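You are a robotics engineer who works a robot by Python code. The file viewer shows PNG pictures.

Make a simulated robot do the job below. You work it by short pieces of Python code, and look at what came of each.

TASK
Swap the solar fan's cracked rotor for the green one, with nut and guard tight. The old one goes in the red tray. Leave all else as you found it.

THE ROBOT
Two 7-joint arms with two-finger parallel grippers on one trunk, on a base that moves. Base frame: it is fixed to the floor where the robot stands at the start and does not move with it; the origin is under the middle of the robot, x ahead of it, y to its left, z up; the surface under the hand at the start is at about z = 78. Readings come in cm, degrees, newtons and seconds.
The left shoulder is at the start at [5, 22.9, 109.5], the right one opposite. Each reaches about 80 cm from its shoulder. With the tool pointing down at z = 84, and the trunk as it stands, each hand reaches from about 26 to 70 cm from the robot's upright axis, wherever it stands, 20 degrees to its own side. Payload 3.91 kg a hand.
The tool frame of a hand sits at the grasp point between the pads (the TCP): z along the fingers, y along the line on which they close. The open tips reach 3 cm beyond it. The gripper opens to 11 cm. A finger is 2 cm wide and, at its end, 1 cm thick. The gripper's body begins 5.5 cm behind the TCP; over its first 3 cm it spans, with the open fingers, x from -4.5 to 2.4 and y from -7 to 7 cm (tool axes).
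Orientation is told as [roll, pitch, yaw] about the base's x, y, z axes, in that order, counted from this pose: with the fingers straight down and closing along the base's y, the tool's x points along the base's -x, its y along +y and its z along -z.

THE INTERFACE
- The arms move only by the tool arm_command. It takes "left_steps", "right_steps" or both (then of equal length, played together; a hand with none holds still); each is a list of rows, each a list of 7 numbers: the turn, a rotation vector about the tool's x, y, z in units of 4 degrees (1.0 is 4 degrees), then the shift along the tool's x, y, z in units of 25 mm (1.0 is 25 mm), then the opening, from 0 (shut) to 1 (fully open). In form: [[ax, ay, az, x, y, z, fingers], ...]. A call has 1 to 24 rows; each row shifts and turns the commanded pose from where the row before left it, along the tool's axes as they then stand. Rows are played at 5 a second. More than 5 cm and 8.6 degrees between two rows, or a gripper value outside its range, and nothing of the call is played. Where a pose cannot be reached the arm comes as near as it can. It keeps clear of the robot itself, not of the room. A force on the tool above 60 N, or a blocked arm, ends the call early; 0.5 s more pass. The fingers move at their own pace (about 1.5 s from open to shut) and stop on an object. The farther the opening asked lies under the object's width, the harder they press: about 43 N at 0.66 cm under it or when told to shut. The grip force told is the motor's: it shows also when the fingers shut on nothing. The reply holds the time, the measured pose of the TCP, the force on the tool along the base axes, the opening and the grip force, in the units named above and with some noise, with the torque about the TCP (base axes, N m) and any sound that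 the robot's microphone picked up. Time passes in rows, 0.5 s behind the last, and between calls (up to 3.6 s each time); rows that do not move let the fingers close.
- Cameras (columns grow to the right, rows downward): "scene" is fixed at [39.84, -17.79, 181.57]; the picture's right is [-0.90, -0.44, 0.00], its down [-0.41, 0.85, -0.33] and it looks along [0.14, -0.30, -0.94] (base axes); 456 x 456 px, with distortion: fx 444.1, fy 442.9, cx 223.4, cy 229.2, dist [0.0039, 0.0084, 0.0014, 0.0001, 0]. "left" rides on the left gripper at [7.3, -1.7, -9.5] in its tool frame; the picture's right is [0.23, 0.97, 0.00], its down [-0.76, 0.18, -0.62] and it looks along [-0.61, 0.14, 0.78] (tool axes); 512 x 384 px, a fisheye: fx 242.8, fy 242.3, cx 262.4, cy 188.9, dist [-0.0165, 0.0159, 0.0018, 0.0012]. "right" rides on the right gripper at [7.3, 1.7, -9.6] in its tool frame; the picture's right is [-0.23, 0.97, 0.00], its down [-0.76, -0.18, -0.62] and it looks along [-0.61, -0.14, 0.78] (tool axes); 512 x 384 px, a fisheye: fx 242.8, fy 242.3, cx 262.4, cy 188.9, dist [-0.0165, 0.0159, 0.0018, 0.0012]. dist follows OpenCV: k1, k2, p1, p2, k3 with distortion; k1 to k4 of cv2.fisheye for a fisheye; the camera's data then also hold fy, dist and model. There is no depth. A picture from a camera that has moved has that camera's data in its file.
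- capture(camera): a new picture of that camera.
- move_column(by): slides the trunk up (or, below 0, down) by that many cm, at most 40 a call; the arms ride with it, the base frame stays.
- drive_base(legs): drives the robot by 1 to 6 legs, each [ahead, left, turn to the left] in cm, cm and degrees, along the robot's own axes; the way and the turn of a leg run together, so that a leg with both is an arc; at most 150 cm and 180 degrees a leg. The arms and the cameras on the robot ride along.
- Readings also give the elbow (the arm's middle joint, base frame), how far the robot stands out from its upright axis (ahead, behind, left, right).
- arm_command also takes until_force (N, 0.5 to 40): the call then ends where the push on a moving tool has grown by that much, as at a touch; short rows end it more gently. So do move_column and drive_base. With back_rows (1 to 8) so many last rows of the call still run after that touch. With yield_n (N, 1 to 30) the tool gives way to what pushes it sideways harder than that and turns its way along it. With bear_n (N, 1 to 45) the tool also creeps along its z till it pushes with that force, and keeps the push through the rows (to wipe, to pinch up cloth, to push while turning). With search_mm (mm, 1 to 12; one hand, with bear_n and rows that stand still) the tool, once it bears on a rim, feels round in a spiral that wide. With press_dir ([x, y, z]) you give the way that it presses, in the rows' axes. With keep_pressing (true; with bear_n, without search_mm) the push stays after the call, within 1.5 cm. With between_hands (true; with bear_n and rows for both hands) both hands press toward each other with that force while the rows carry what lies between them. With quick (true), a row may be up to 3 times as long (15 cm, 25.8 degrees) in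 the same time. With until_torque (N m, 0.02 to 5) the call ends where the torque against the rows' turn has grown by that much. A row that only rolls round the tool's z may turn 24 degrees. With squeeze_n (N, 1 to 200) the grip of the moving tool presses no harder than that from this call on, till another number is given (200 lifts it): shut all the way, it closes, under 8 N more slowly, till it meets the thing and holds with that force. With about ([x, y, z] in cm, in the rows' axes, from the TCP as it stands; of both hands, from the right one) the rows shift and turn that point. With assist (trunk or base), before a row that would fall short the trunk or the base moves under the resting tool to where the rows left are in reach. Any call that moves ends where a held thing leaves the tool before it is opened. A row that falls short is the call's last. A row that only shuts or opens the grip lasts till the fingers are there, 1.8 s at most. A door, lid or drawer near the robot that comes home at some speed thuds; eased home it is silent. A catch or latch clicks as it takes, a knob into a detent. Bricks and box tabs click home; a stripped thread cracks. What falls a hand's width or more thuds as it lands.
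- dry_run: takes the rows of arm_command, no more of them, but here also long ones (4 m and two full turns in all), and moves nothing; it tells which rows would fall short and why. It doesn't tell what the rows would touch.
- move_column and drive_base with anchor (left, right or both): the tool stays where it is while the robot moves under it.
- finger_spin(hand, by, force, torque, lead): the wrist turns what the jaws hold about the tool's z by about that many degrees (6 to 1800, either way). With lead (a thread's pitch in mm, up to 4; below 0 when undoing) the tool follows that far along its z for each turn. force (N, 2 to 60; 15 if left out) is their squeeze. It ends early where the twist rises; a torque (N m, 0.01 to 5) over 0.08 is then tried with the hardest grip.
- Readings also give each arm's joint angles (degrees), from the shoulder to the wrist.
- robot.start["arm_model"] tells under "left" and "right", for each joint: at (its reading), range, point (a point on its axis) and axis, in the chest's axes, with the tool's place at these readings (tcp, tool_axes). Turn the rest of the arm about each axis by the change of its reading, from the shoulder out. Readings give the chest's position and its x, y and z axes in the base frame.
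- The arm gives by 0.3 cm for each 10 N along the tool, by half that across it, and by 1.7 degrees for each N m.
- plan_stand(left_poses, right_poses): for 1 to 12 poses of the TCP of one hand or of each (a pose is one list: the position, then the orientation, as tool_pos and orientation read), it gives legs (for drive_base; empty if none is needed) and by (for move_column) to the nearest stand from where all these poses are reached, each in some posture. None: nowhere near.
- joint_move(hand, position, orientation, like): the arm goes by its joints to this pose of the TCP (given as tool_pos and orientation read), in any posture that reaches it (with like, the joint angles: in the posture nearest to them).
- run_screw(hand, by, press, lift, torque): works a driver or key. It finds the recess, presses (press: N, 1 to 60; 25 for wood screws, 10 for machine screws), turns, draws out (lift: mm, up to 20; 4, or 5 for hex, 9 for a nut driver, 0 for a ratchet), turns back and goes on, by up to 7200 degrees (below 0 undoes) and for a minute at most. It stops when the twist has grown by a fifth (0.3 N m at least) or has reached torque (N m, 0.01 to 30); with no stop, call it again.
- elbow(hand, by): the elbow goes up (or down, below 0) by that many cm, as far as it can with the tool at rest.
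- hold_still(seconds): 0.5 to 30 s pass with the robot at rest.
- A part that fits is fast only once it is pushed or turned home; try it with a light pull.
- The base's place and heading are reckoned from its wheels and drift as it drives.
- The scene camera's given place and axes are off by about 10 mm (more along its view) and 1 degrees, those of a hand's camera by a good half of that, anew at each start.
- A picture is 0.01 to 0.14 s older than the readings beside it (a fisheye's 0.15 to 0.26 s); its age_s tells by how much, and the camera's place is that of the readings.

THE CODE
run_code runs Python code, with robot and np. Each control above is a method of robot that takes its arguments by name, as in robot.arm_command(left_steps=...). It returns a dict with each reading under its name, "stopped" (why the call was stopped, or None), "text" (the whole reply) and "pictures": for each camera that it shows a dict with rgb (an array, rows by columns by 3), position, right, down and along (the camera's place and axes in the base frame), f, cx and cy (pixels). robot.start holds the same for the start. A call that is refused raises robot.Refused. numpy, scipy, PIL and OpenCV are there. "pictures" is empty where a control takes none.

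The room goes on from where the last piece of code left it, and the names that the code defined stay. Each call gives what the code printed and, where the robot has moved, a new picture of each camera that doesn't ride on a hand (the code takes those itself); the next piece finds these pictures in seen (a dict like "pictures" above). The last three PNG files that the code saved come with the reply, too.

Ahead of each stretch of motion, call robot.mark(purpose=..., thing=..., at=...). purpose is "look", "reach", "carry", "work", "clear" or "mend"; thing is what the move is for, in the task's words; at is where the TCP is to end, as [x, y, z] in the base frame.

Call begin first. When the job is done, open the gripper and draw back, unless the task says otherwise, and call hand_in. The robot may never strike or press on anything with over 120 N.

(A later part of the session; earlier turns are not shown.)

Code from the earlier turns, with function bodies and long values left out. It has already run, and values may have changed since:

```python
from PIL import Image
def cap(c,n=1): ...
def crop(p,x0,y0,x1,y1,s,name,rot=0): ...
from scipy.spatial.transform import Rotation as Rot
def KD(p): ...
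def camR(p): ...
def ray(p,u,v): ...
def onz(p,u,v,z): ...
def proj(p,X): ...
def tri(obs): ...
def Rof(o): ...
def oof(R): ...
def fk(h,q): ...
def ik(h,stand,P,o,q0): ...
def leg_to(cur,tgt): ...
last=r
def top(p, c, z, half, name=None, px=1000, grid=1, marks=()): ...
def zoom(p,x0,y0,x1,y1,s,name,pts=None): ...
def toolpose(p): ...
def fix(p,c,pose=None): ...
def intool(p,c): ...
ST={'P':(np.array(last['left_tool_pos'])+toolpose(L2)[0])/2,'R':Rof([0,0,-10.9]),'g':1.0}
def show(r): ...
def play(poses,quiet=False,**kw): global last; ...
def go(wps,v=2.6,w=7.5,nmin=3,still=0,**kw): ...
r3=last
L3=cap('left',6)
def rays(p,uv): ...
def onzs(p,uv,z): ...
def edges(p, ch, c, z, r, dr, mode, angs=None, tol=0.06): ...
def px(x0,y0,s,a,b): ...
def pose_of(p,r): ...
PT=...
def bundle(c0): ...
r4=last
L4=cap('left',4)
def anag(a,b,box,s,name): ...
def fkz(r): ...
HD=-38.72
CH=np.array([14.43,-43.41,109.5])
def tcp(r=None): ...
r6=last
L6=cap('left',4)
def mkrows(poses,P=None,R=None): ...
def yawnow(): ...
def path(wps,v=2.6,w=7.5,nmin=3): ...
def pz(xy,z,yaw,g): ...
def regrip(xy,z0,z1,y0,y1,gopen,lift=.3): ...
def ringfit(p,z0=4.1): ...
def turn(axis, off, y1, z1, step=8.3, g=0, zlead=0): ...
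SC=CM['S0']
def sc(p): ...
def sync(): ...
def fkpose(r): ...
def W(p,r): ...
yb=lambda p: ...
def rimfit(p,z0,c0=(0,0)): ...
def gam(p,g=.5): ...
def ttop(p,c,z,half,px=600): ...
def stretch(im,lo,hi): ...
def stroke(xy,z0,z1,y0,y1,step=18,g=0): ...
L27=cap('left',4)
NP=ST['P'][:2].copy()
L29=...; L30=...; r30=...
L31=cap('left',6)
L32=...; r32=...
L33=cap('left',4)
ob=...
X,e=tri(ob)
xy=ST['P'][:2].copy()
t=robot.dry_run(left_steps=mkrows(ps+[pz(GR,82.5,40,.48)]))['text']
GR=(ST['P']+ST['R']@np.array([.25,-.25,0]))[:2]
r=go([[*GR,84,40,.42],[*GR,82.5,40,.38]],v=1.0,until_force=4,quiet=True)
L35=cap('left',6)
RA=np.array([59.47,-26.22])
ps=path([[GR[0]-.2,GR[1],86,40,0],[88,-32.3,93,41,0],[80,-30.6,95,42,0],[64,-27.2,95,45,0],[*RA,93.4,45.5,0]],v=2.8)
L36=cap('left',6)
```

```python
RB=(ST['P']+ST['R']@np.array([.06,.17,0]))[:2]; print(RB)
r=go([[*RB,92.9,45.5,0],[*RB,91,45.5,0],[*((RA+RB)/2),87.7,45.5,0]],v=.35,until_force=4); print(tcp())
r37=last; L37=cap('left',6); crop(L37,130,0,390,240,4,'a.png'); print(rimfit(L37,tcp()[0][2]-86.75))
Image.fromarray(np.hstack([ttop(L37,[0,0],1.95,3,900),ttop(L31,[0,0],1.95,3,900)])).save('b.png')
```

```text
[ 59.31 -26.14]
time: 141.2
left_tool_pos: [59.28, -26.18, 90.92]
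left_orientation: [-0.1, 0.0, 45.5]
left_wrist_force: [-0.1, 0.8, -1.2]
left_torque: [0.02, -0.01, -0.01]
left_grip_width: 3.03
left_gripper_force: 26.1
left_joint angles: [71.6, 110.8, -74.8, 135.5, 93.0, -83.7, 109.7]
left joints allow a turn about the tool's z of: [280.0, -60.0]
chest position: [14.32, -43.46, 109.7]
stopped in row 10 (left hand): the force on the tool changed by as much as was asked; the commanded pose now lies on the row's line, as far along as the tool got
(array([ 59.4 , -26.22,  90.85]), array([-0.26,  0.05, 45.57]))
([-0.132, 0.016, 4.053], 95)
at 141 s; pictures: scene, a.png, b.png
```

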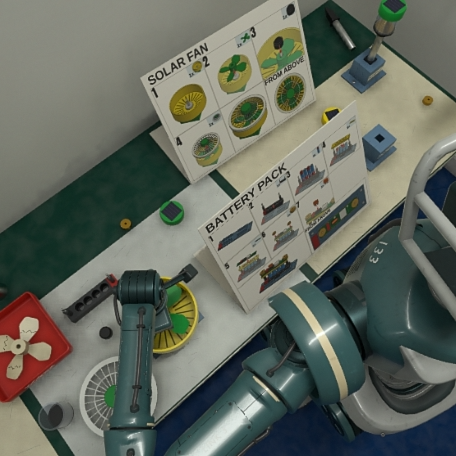

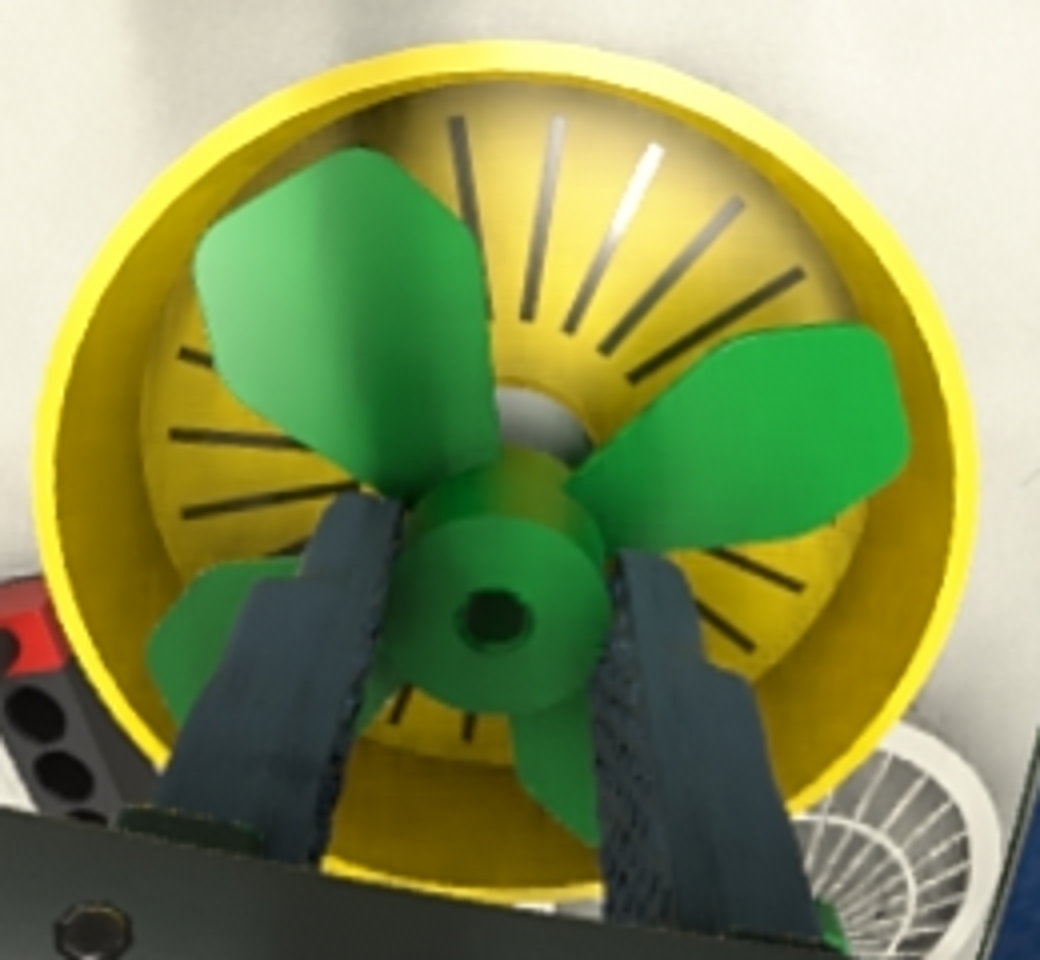

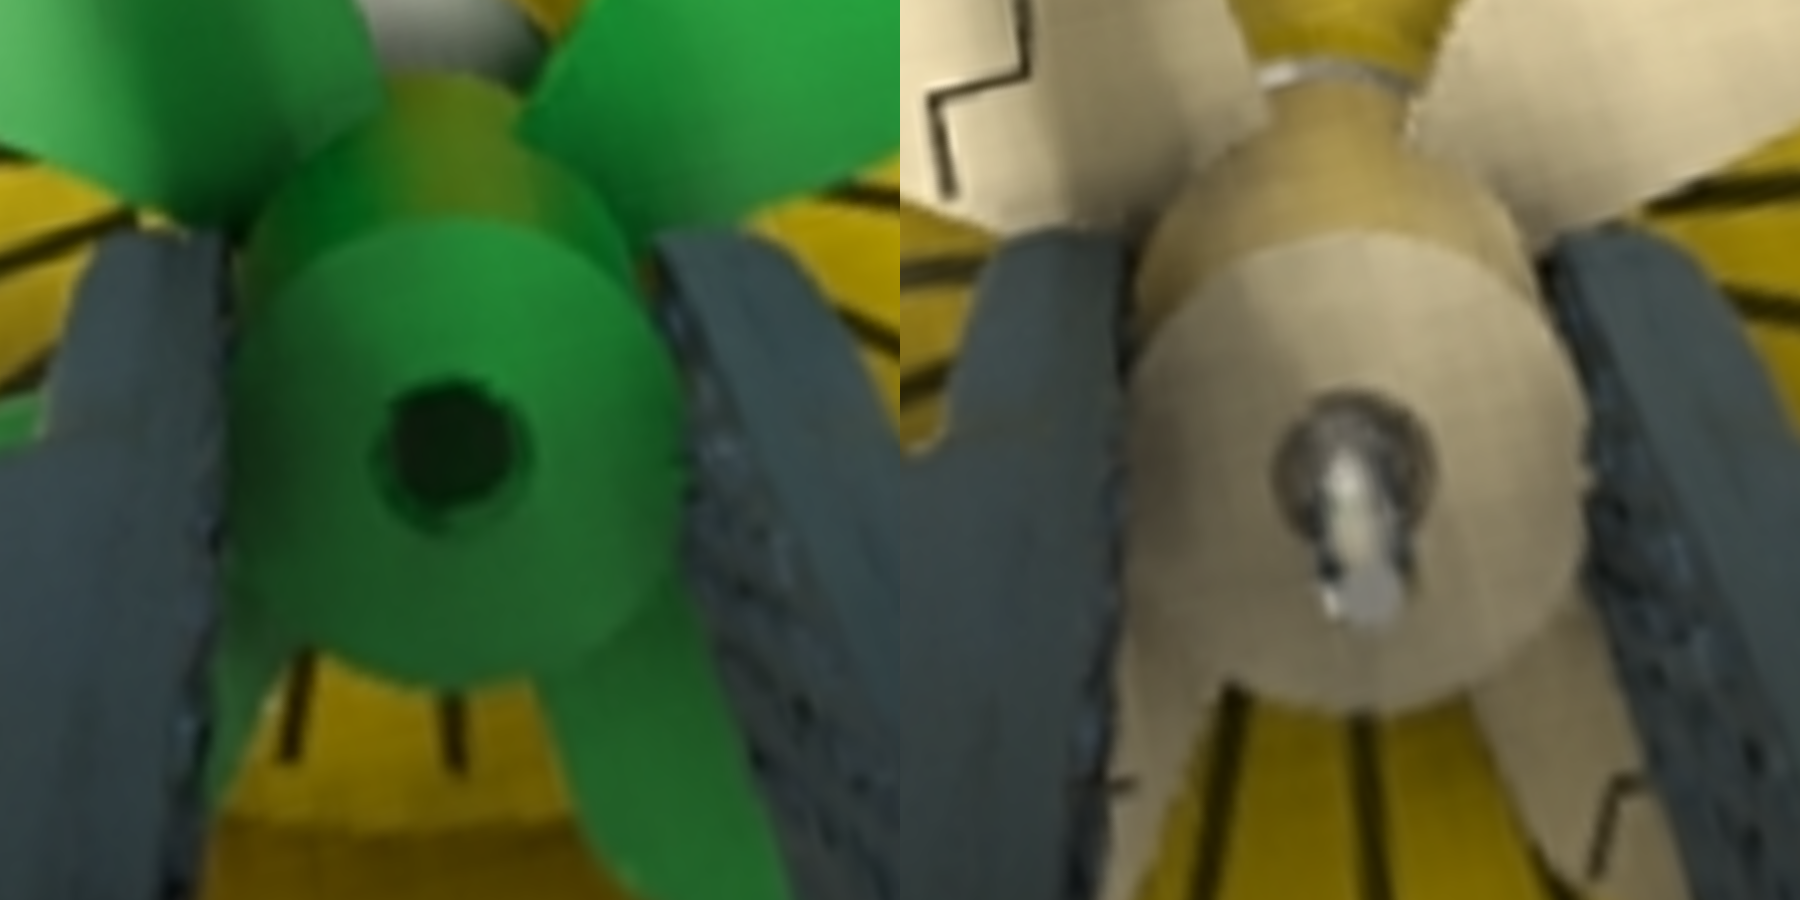

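```python
RB=ST['P'][:2]+[.03,.0]
r=go([[*RB,87.7,45.5,0]],v=.3,until_force=9); print(tcp())
r38=last; L38=cap('left',6); crop(L38,130,0,390,240,4,'a.png'); print(rimfit(L38,tcp()[0][2]-86.8))
Image.fromarray(np.hstack([ttop(L38,[0,0],1.95,3,900),ttop(L31,[0,0],1.95,3,900)])).save('b.png')
```

```text
time: 144.2
left_tool_pos: [59.37, -26.06, 88.5]
left_orientation: [-0.1, -0.1, 45.5]
left_wrist_force: [-0.2, -0.3, 1.6]
left_torque: [0.0, 0.01, 0.02]
left_grip_width: 3.03
left_gripper_force: 26.8
left_joint angles: [68.7, 110.3, -78.5, 135.4, 88.9, -78.7, 110.2]
left joints allow a turn about the tool's z of: [280.0, -60.0]
chest position: [14.3, -43.47, 109.69]
stopped in row 12 (left hand): the force on the tool changed by as much as was asked; the commanded pose now lies on the row's line, as far along as the tool got
(array([ 59.35, -26.11,  88.26]), array([-0.15, -0.05, 45.52]))
([-0.07, 0.027, 1.491], 83)
at 144 s; pictures: scene, a.png, b.png
```

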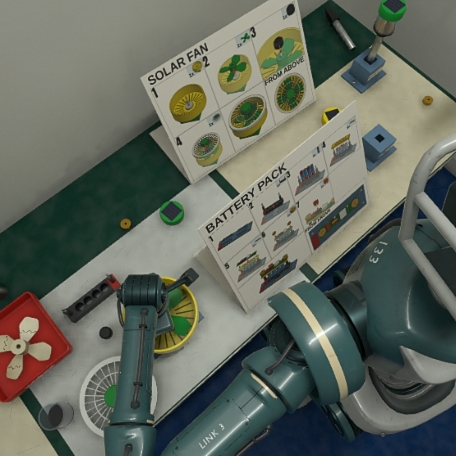

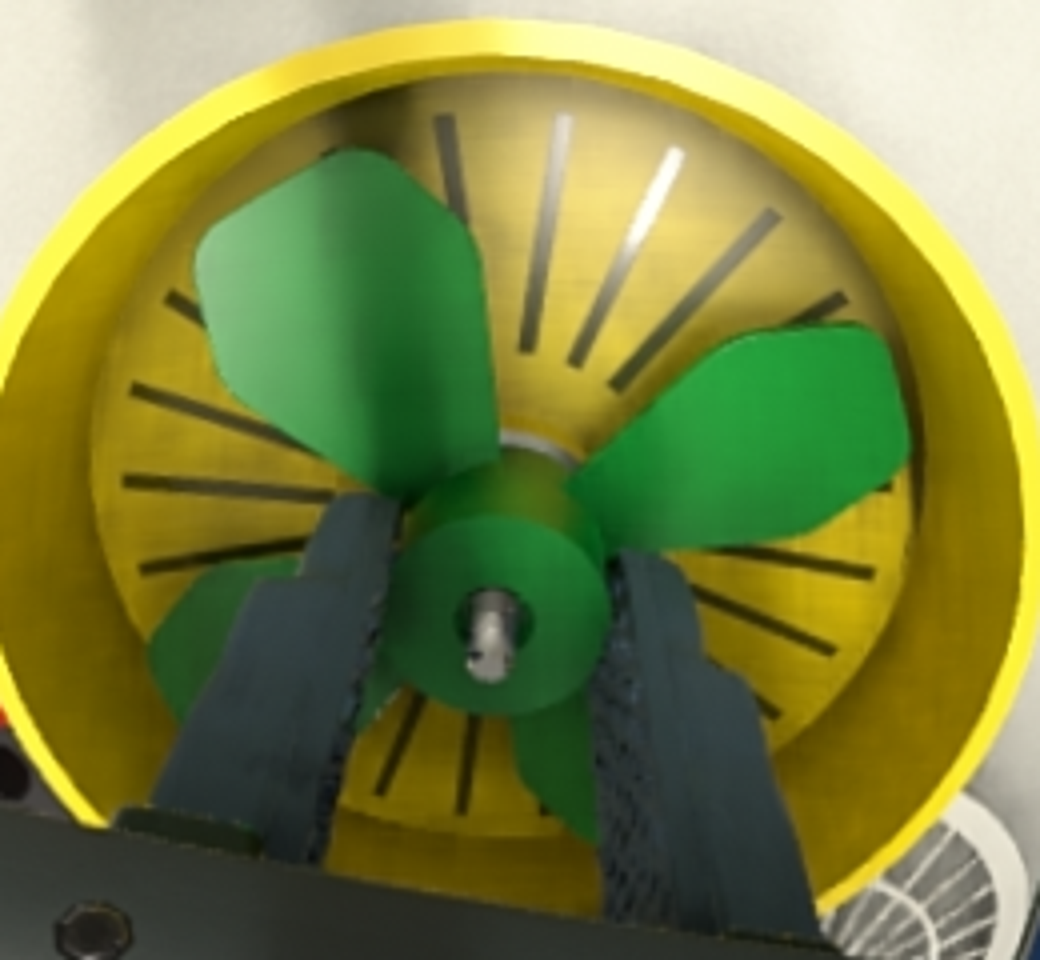

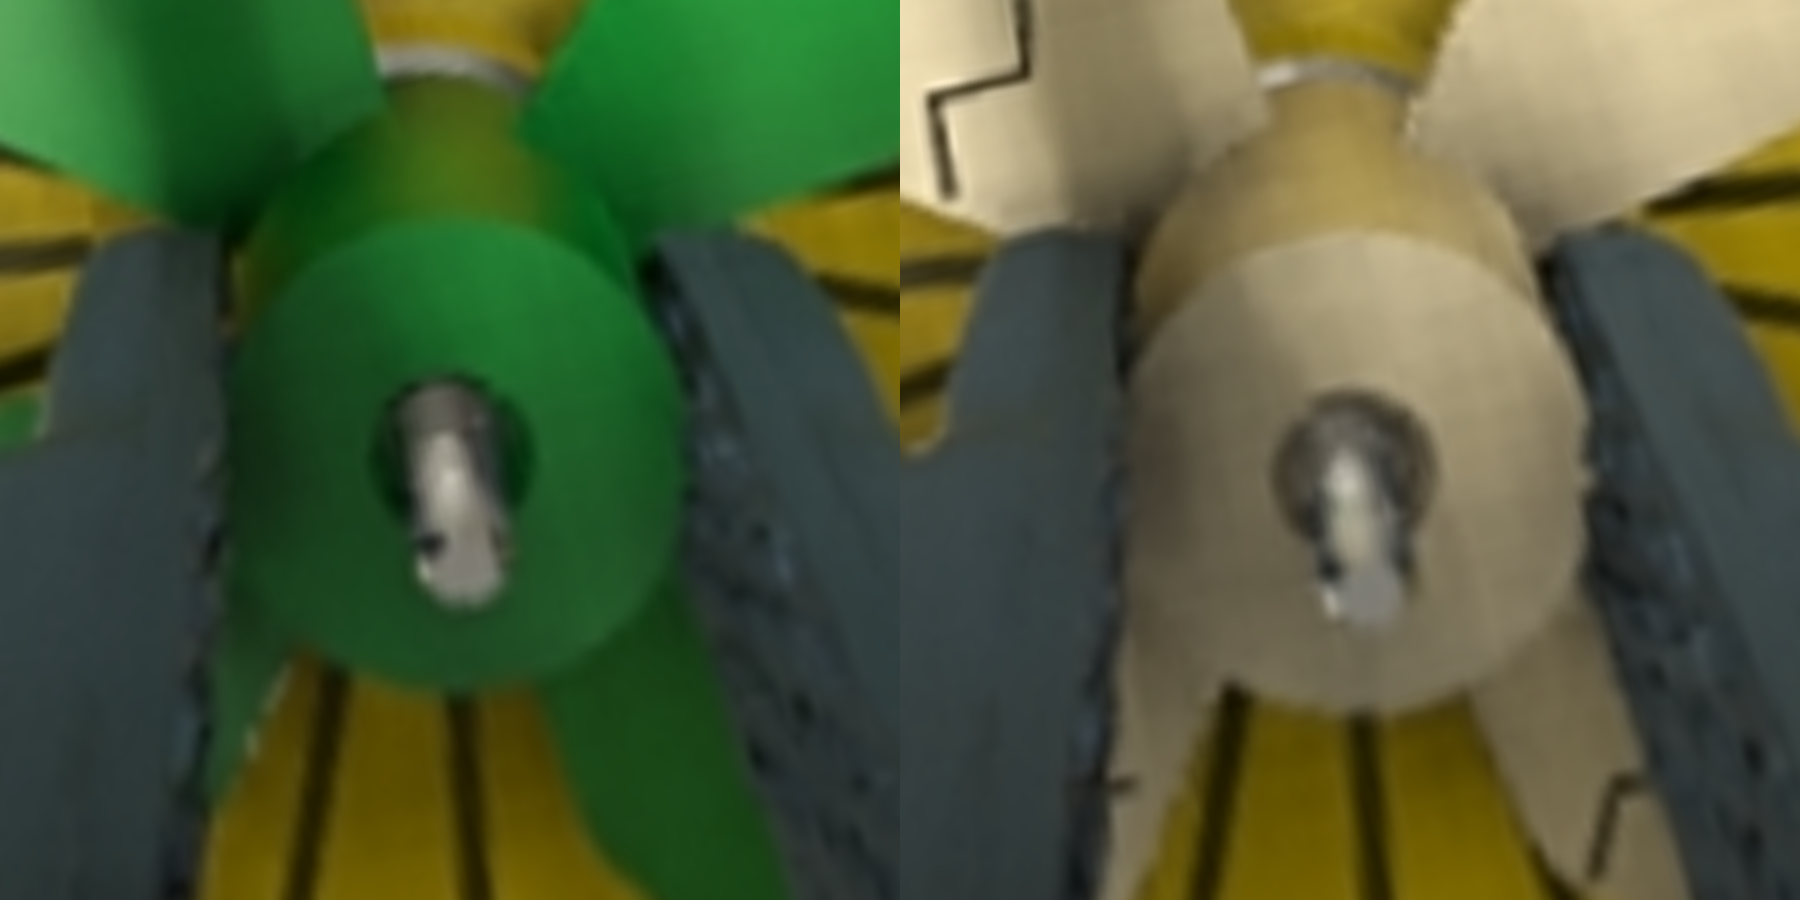

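```python
xy=ST['P'][:2].copy(); RC=xy.copy()
robot.mark(purpose='clear',thing='green rotor',at=[*xy,92])
play([(ST['P'],ST['R'],.36)],quiet=True)
robot.mark(purpose='reach',thing='nut',at=[*NP,81.05])
go([[*xy,91,45.5,.38],[61.5,-24.6,92.4,44.5,.38],[67.5,-19.9,92.2,40,.38],[*NP,88.5,38,.38],[*NP,83,38,.38]],v=2.4,quiet=True); print(tcp(),last['stopped'])
r=go([[*NP,81.0,38,.37]],v=.7,until_force=3); print(tcp())
r39=last; L39=cap('left',6)
Image.fromarray(np.hstack([ttop(gam(L39),[0,0],1.6,2.5,900),ttop(gam(L29),[0,0],1.6,2.5,900)])).save('b.png')
S39=cap('scene',8); crop(S39,105,260,215,370,8,'c.png')
```

```text
(array([ 70.03, -17.96,  82.83]), array([ 0.05,  0.13, 37.99])) None
time: 149.2
left_tool_pos: [70.17, -17.99, 81.03]
left_orientation: [0.0, 0.0, 37.9]
left_wrist_force: [-0.5, -0.3, -0.3]
left_torque: [0.01, -0.04, -0.04]
left_grip_width: 4.24
left_gripper_force: 0.1
left_joint angles: [64.0, 104.0, -87.9, 105.6, 89.9, -66.1, 78.3]
left joints allow a turn about the tool's z of: [250.0, -90.0]
chest position: [14.28, -43.33, 109.84]
(array([ 70.01, -18.  ,  80.81]), array([ 0.05,  0.12, 37.86]))
at 149 s; pictures: scene, b.png, c.png
```

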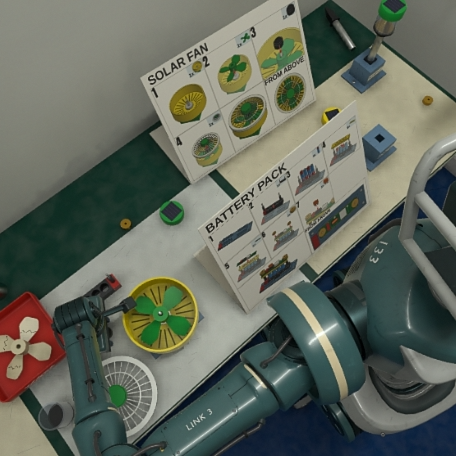

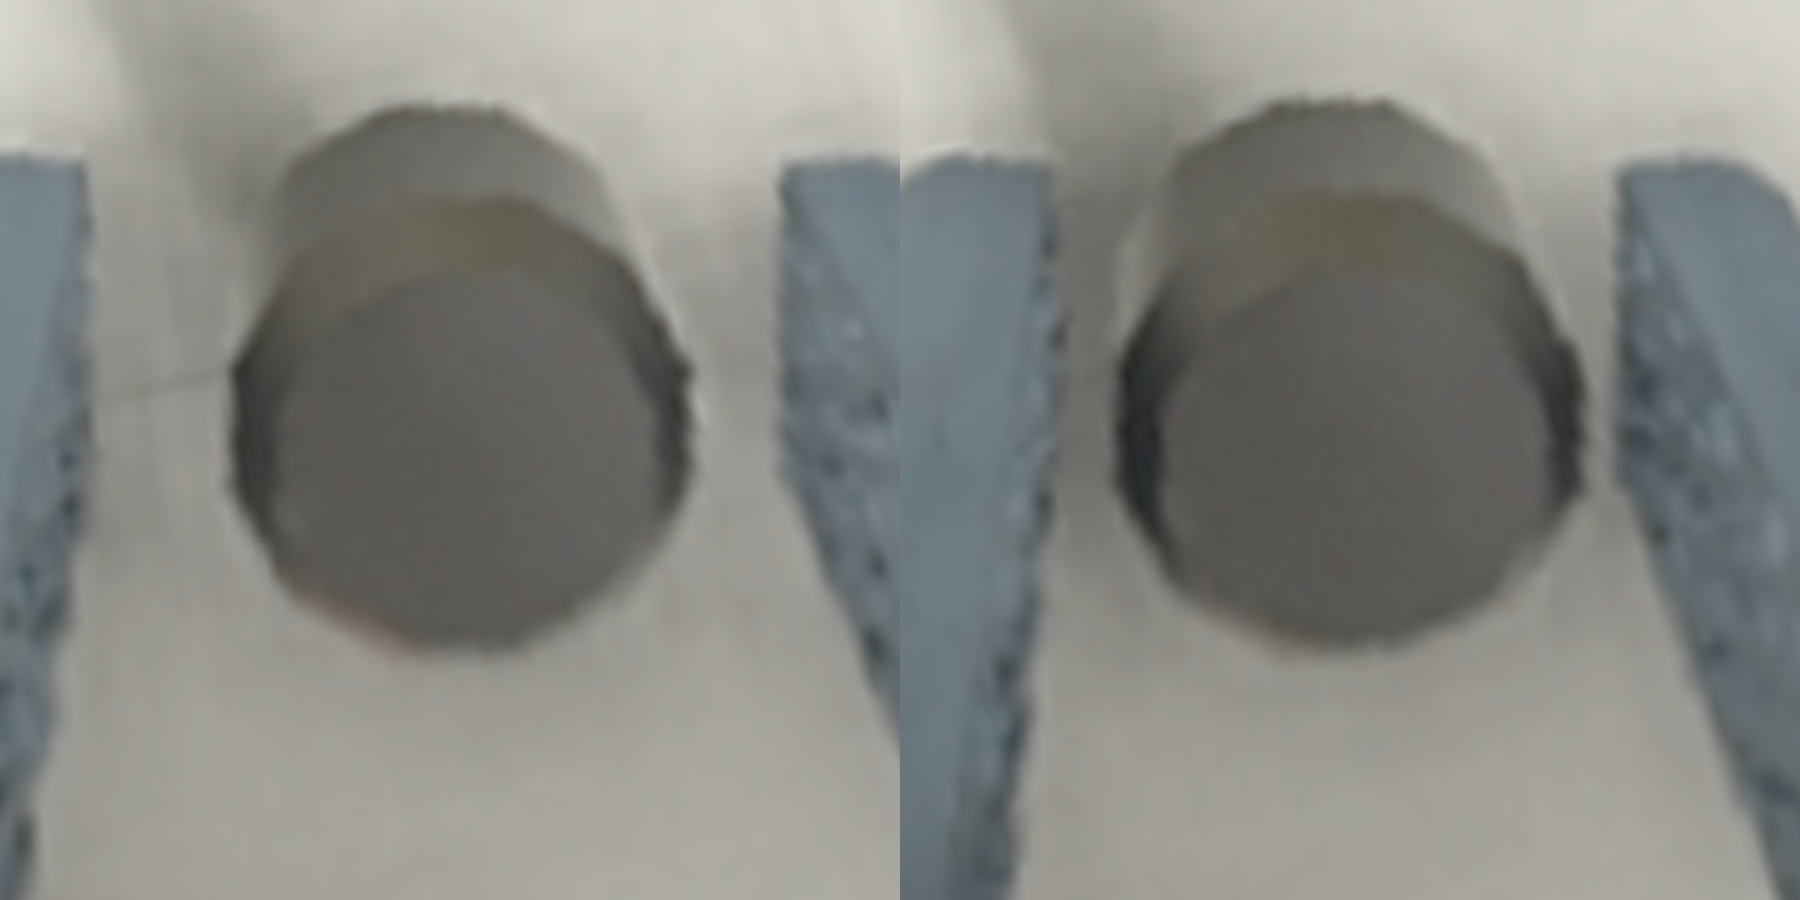

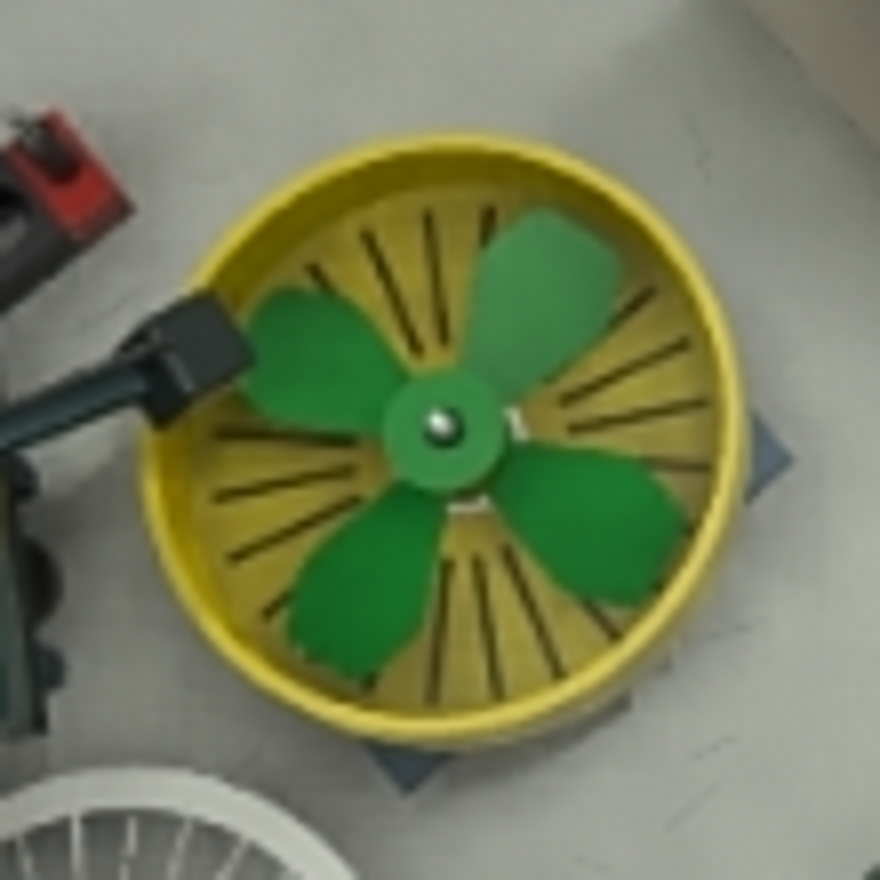

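```python
def tcp(r=None):
    r=last if r is None else r
    p,R,_=fk('left',r['left_joint angles']); Rz=Rot.from_euler('z',HD,degrees=True).as_matrix(); return Rz@p+np.r_[CH[:2],r['chest position'][2]],oof(Rz@R)
play([pz(NP,81.0,38,0)]*2,squeeze_n=40,quiet=True); print(tcp(),last['left_grip_width'])
NA=np.array([59.44,-26.2])
if 2.55<last['left_grip_width']<2.8:
    robot.mark(purpose='carry',thing='nut',at=[*NA,90.0])
    go([[*NP,88.5,39,0],[67.5,-19.9,92.8,55,0],[61,-25,93,85,0],[*NA,91.8,95,0]],v=2.4); print(tcp())
    r40=last; L40=cap('left',6); crop(L40,130,0,390,240,4,'a.png'); print(rimfit(L40,5.0),rimfit(L27,5.2))
    Image.fromarray(np.hstack([ttop(gam(L40),[0,0],1.6,3.5,900),ttop(gam(L27),[0,0],1.6,3.5,900)])).save('b.png')
```

```text
(array([ 70.  , -17.95,  81.22]), array([ 0.05,  0.14, 37.98])) 2.6
time: 153.1
left_tool_pos: [59.47, -26.27, 92.02]
left_orientation: [0.0, -0.2, 95.1]
left_wrist_force: [-0.5, 0.1, -0.3]
left_torque: [0.01, -0.01, -0.02]
left_grip_width: 2.6
left_gripper_force: 43.0
left_joint angles: [69.3, 111.0, -70.9, 135.4, 94.8, -84.7, 159.4]
left joints allow a turn about the tool's z of: [330.0, -10.0]
chest position: [14.29, -43.33, 109.82]
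(array([ 59.39, -26.21,  92.07]), array([-0.04, -0.13, 95.27]))
([0.033, 0.142, 5.217], 92) ([-0.131, -0.002, 5.028], 104)
at 153 s; pictures: scene, a.png, b.png
```

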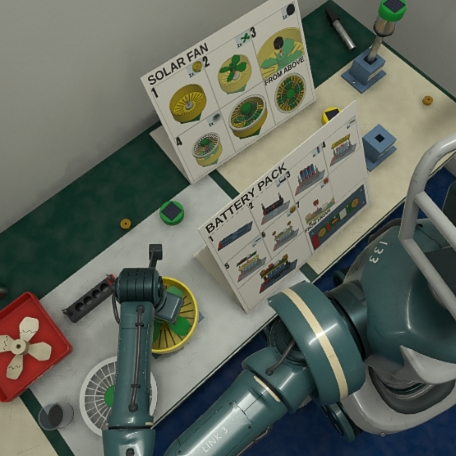

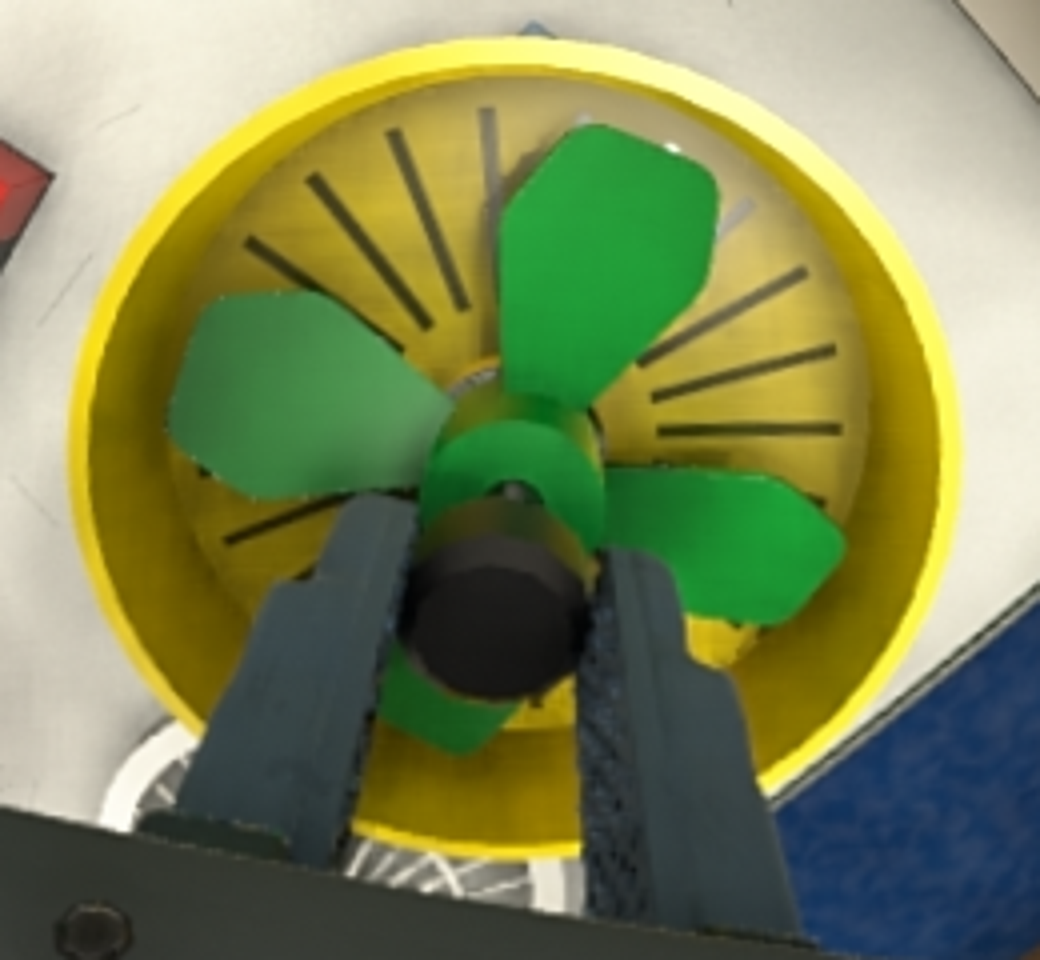

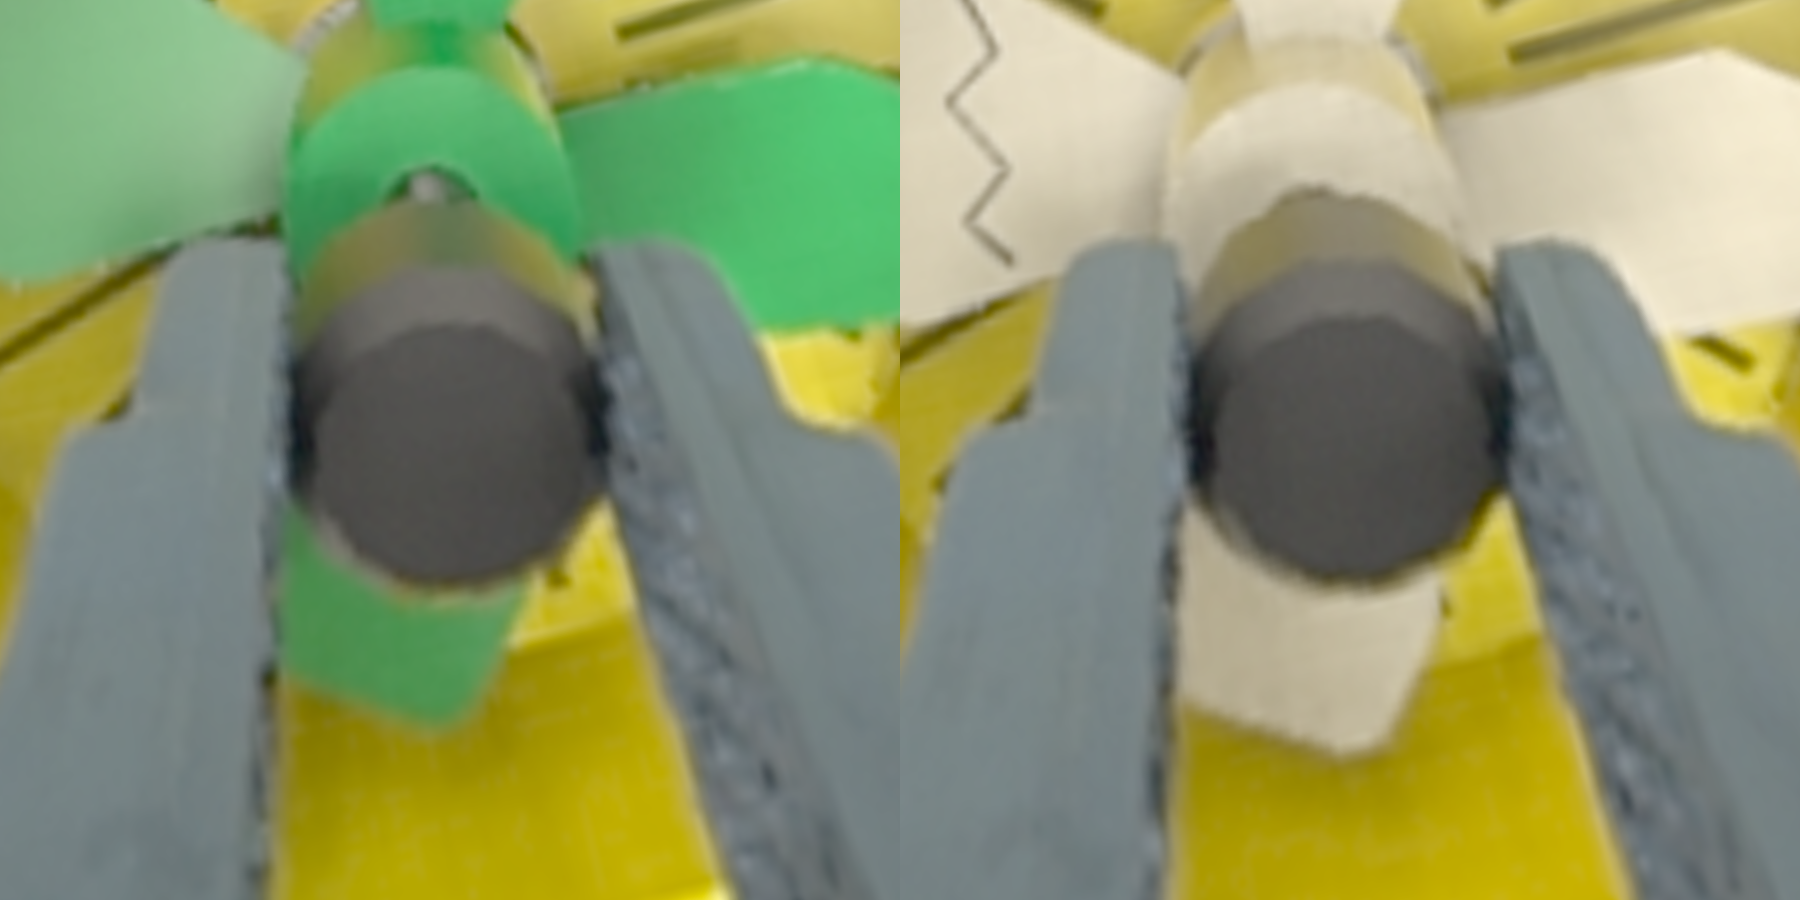

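```python
NB=(ST['P']+ST['R']@np.array([.08,.04,0]))[:2]
r=go([[*NB,91.3,95,0],[*NB,89.2,95,0]],v=.22,until_force=5); print(tcp())
r41=last; L41=cap('left',6); crop(L41,130,0,390,240,4,'a.png'); print(rimfit(L41,tcp()[0][2]-86.85))
```

```text
time: 155.4
left_tool_pos: [59.39, -26.38, 90.84]
left_orientation: [0.0, 0.0, 95.1]
left_wrist_force: [0.0, 0.4, 0.8]
left_torque: [0.03, -0.02, -0.01]
left_grip_width: 2.6
left_gripper_force: 43.1
left_joint angles: [67.9, 110.6, -72.6, 135.4, 92.9, -82.4, 159.6]
left joints allow a turn about the tool's z of: [330.0, -10.0]
chest position: [14.29, -43.33, 109.82]
stopped in row 9 (left hand): the force on the tool changed by as much as was asked; the commanded pose now lies on the row's line, as far along as the tool got
(array([ 59.4 , -26.27,  90.83]), array([ 0.03, -0.2 , 95.1 ]))
([-0.195, 0.001, 3.826], 92)
at 155 s; pictures: scene, a.png
```

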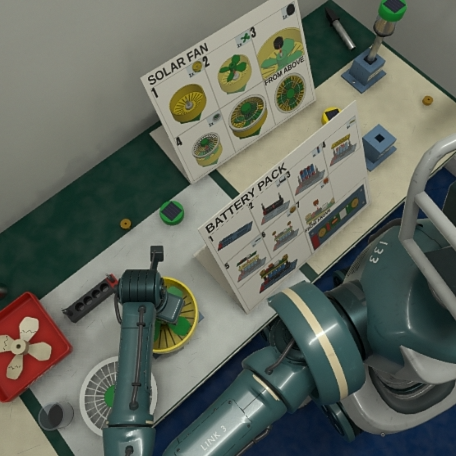

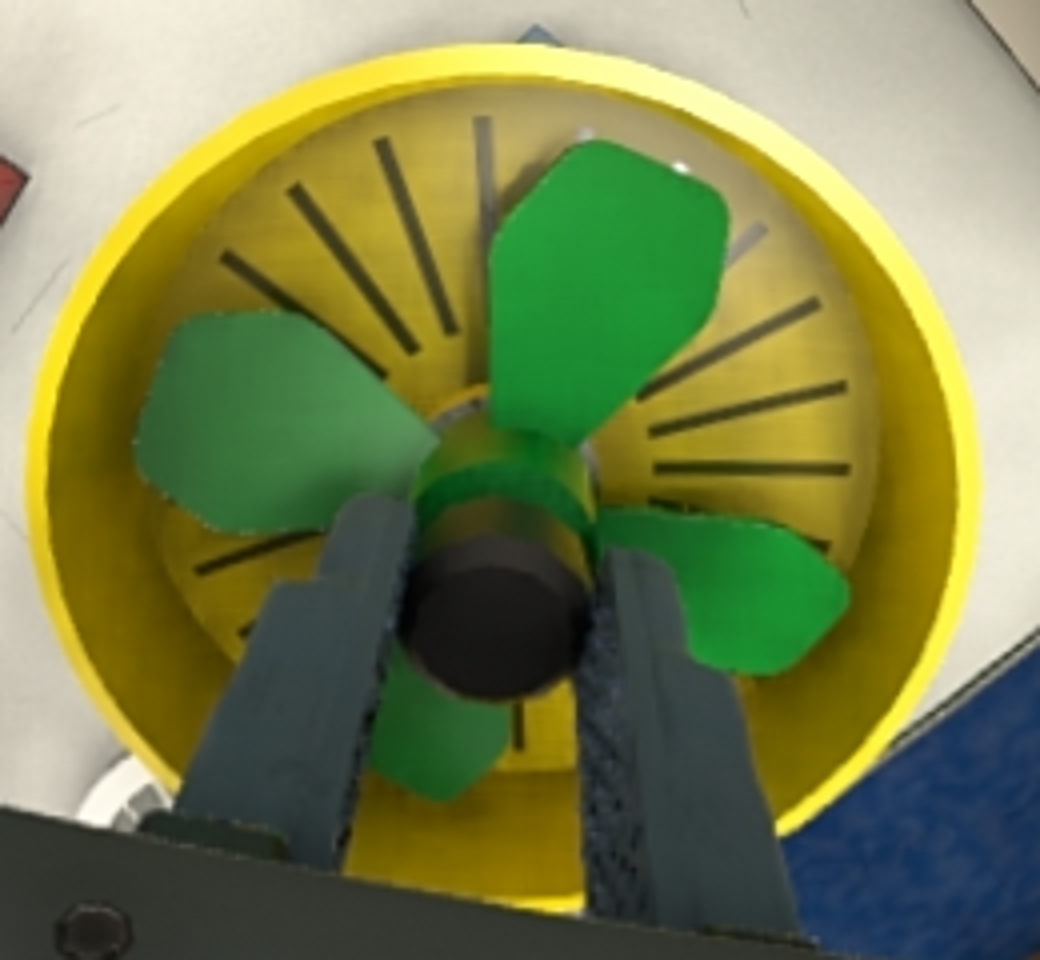

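```python
NB=(ST['P']+ST['R']@np.array([-.06,-.03,0]))[:2]
r=go([[*NB,90.7,95,0],[*NB,89.5,95,0]],v=.15,until_force=9); print(tcp())
r42=last; L42=cap('left',6); crop(L42,130,0,390,240,4,'a.png'); print(rimfit(L42,tcp()[0][2]-86.9))
```

```text
time: 157.8
left_tool_pos: [59.54, -26.33, 90.15]
left_orientation: [0.1, 0.0, 95.1]
left_wrist_force: [0.0, -1.0, 0.5]
left_torque: [-0.01, 0.02, -0.02]
left_grip_width: 2.6
left_gripper_force: 43.0
left_joint angles: [67.2, 110.5, -73.4, 135.3, 92.1, -81.2, 159.6]
left joints allow a turn about the tool's z of: [330.0, -10.0]
chest position: [14.28, -43.33, 109.81]
stopped in row 9 (left hand): the force on the tool changed by as much as was asked; the commanded pose now lies on the row's line, as far along as the tool got
(array([ 59.42, -26.26,  90.24]), array([ 0.11, -0.14, 95.1 ]))
([-0.151, 0.043, 3.235], 89)
at 158 s; pictures: scene, a.png
```

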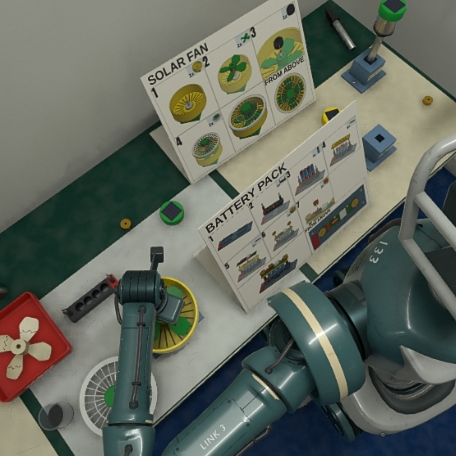

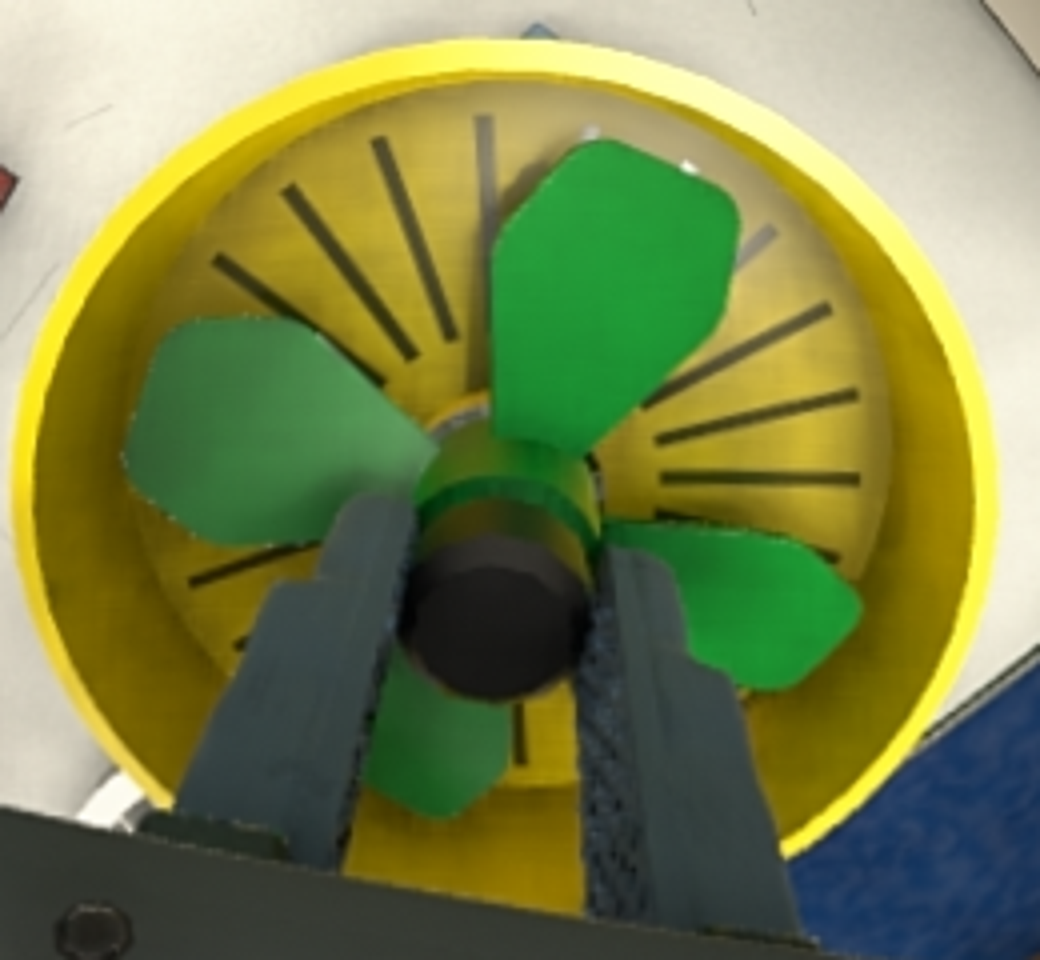

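```python
robot.mark(purpose='work',thing='nut',at=[59.45,-26.25,89.8])
NB=ST['P'][:2].copy(); z0=ST['P'][2]
ps=stroke(NB,z0-.2,z0-.2,95,-205,step=15)
r=play(ps+[ps[-1]]*2,until_torque=0.15); print(tcp())
r43=last; L43=cap('left',6); crop(L43,130,0,390,240,4,'a.png'); print(rimfit(L43,3.15))
```

```text
time: 162.5
left_tool_pos: [59.45, -26.18, 90.1]
left_orientation: [-0.2, 0.2, 154.7]
left_wrist_force: [2.1, 0.4, 2.9]
left_mean force: [2.63, 1.21, 2.8]
left_torque: [-0.02, 0.06, 0.01]
left_grip_width: 2.6
left_gripper_force: 43.0
left_joint angles: [68.1, 110.5, -74.4, 135.4, 91.4, -81.1, -140.6]
left joints allow a turn about the tool's z of: [30.0, -310.0]
chest position: [14.29, -43.33, 109.85]
(array([ 59.51, -26.23,  90.16]), array([ -0.22,   0.23, 154.82]))
([-0.157, 0.066, 3.143], 93)
at 163 s; pictures: scene, a.png
```

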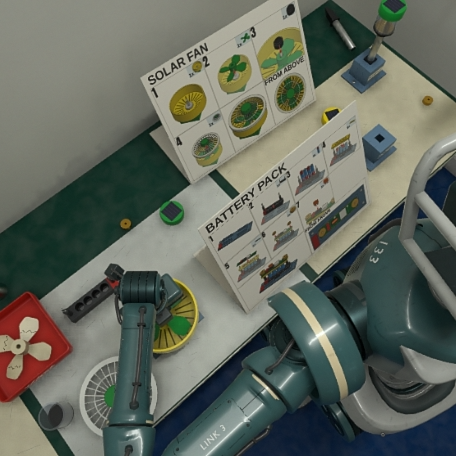

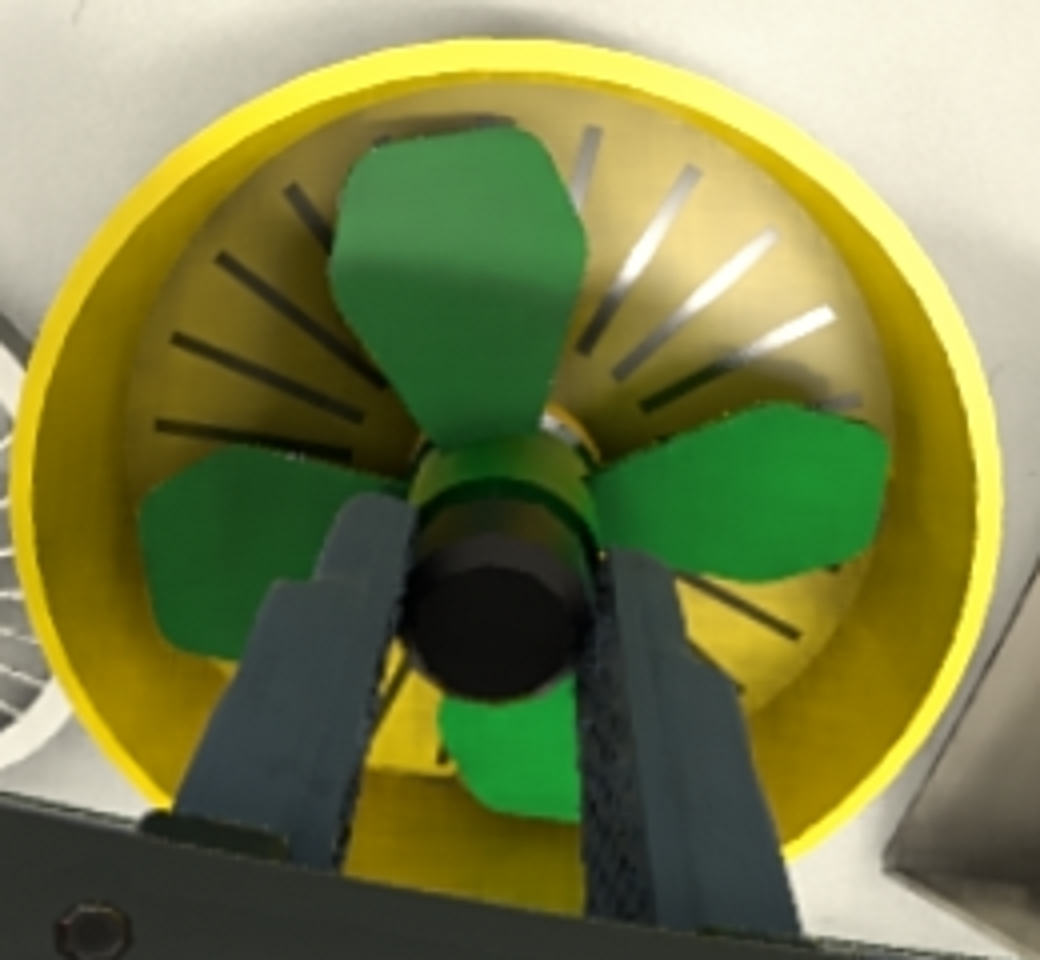

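```python
NB=NB+[.04,.03]; zz=z0-.1; total=300
for k in range(2):
    r=play(regrip(NB,zz-.03,zz-.03,-205,95,.35,lift=0.0),quiet=True); print('grip',tcp(),last['left_wrist_force'],last['left_grip_width'])
    f=rimfit(cap('left',3),3.1)[0]; print(f)
    if not(abs(f[0])<.22 and 2.5<last['left_grip_width']<2.85): break
    ps=stroke(NB,zz-.1,zz-.13,95,-205,step=20)
    r=play(ps,until_torque=0.15,quiet=True); total+=300; zz-=.083
    print(total,tcp(),r['stopped'],r['left_wrist_force'],r['left_torque'],rimfit(cap('left',3),3.0))
    if r['stopped']: break
show(last)
r44=last; L44=cap('left',4); crop(L44,130,0,390,240,4,'a.png')
```

```text
grip (array([ 59.43, -26.24,  90.12]), array([-0.07, -0.1 , 94.86])) [0.7, -0.4, -0.5] 2.6
[-0.106, 0.055, 3.085]
600 (array([ 59.43, -26.22,  90.03]), array([ -0.3 ,   0.07, 154.99])) None [3.6, -0.3, -0.8] [0.08, 0.01, 0.02] ([-0.105, 0.07, 3.006], 94)
grip (array([ 59.46, -26.24,  89.89]), array([ 0.13, -0.16, 94.86])) [-0.8, -0.6, 0.5] 2.6
[-0.118, 0.038, 3.008]
900 (array([ 59.51, -26.22,  89.92]), array([ -0.18,   0.1 , 154.93])) None [3.1, -0.3, 0.8] [-0.01, 0.0, -0.01] ([-0.113, 0.062, 2.922], 90)
time: 179.4
left_tool_pos: [59.49, -26.21, 89.78]
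left_orientation: [0.0, 0.0, 155.0]
left_wrist_force: [3.1, -0.3, 0.8]
left_torque: [-0.01, 0.0, -0.01]
left_grip_width: 2.59
left_gripper_force: 42.9
left_joint angles: [67.9, 110.4, -74.7, 135.3, 91.2, -80.8, -140.5]
left joints allow a turn about the tool's z of: [30.0, -310.0]
chest position: [14.49, -43.29, 109.82]
at 179 s; pictures: scene, a.png
```

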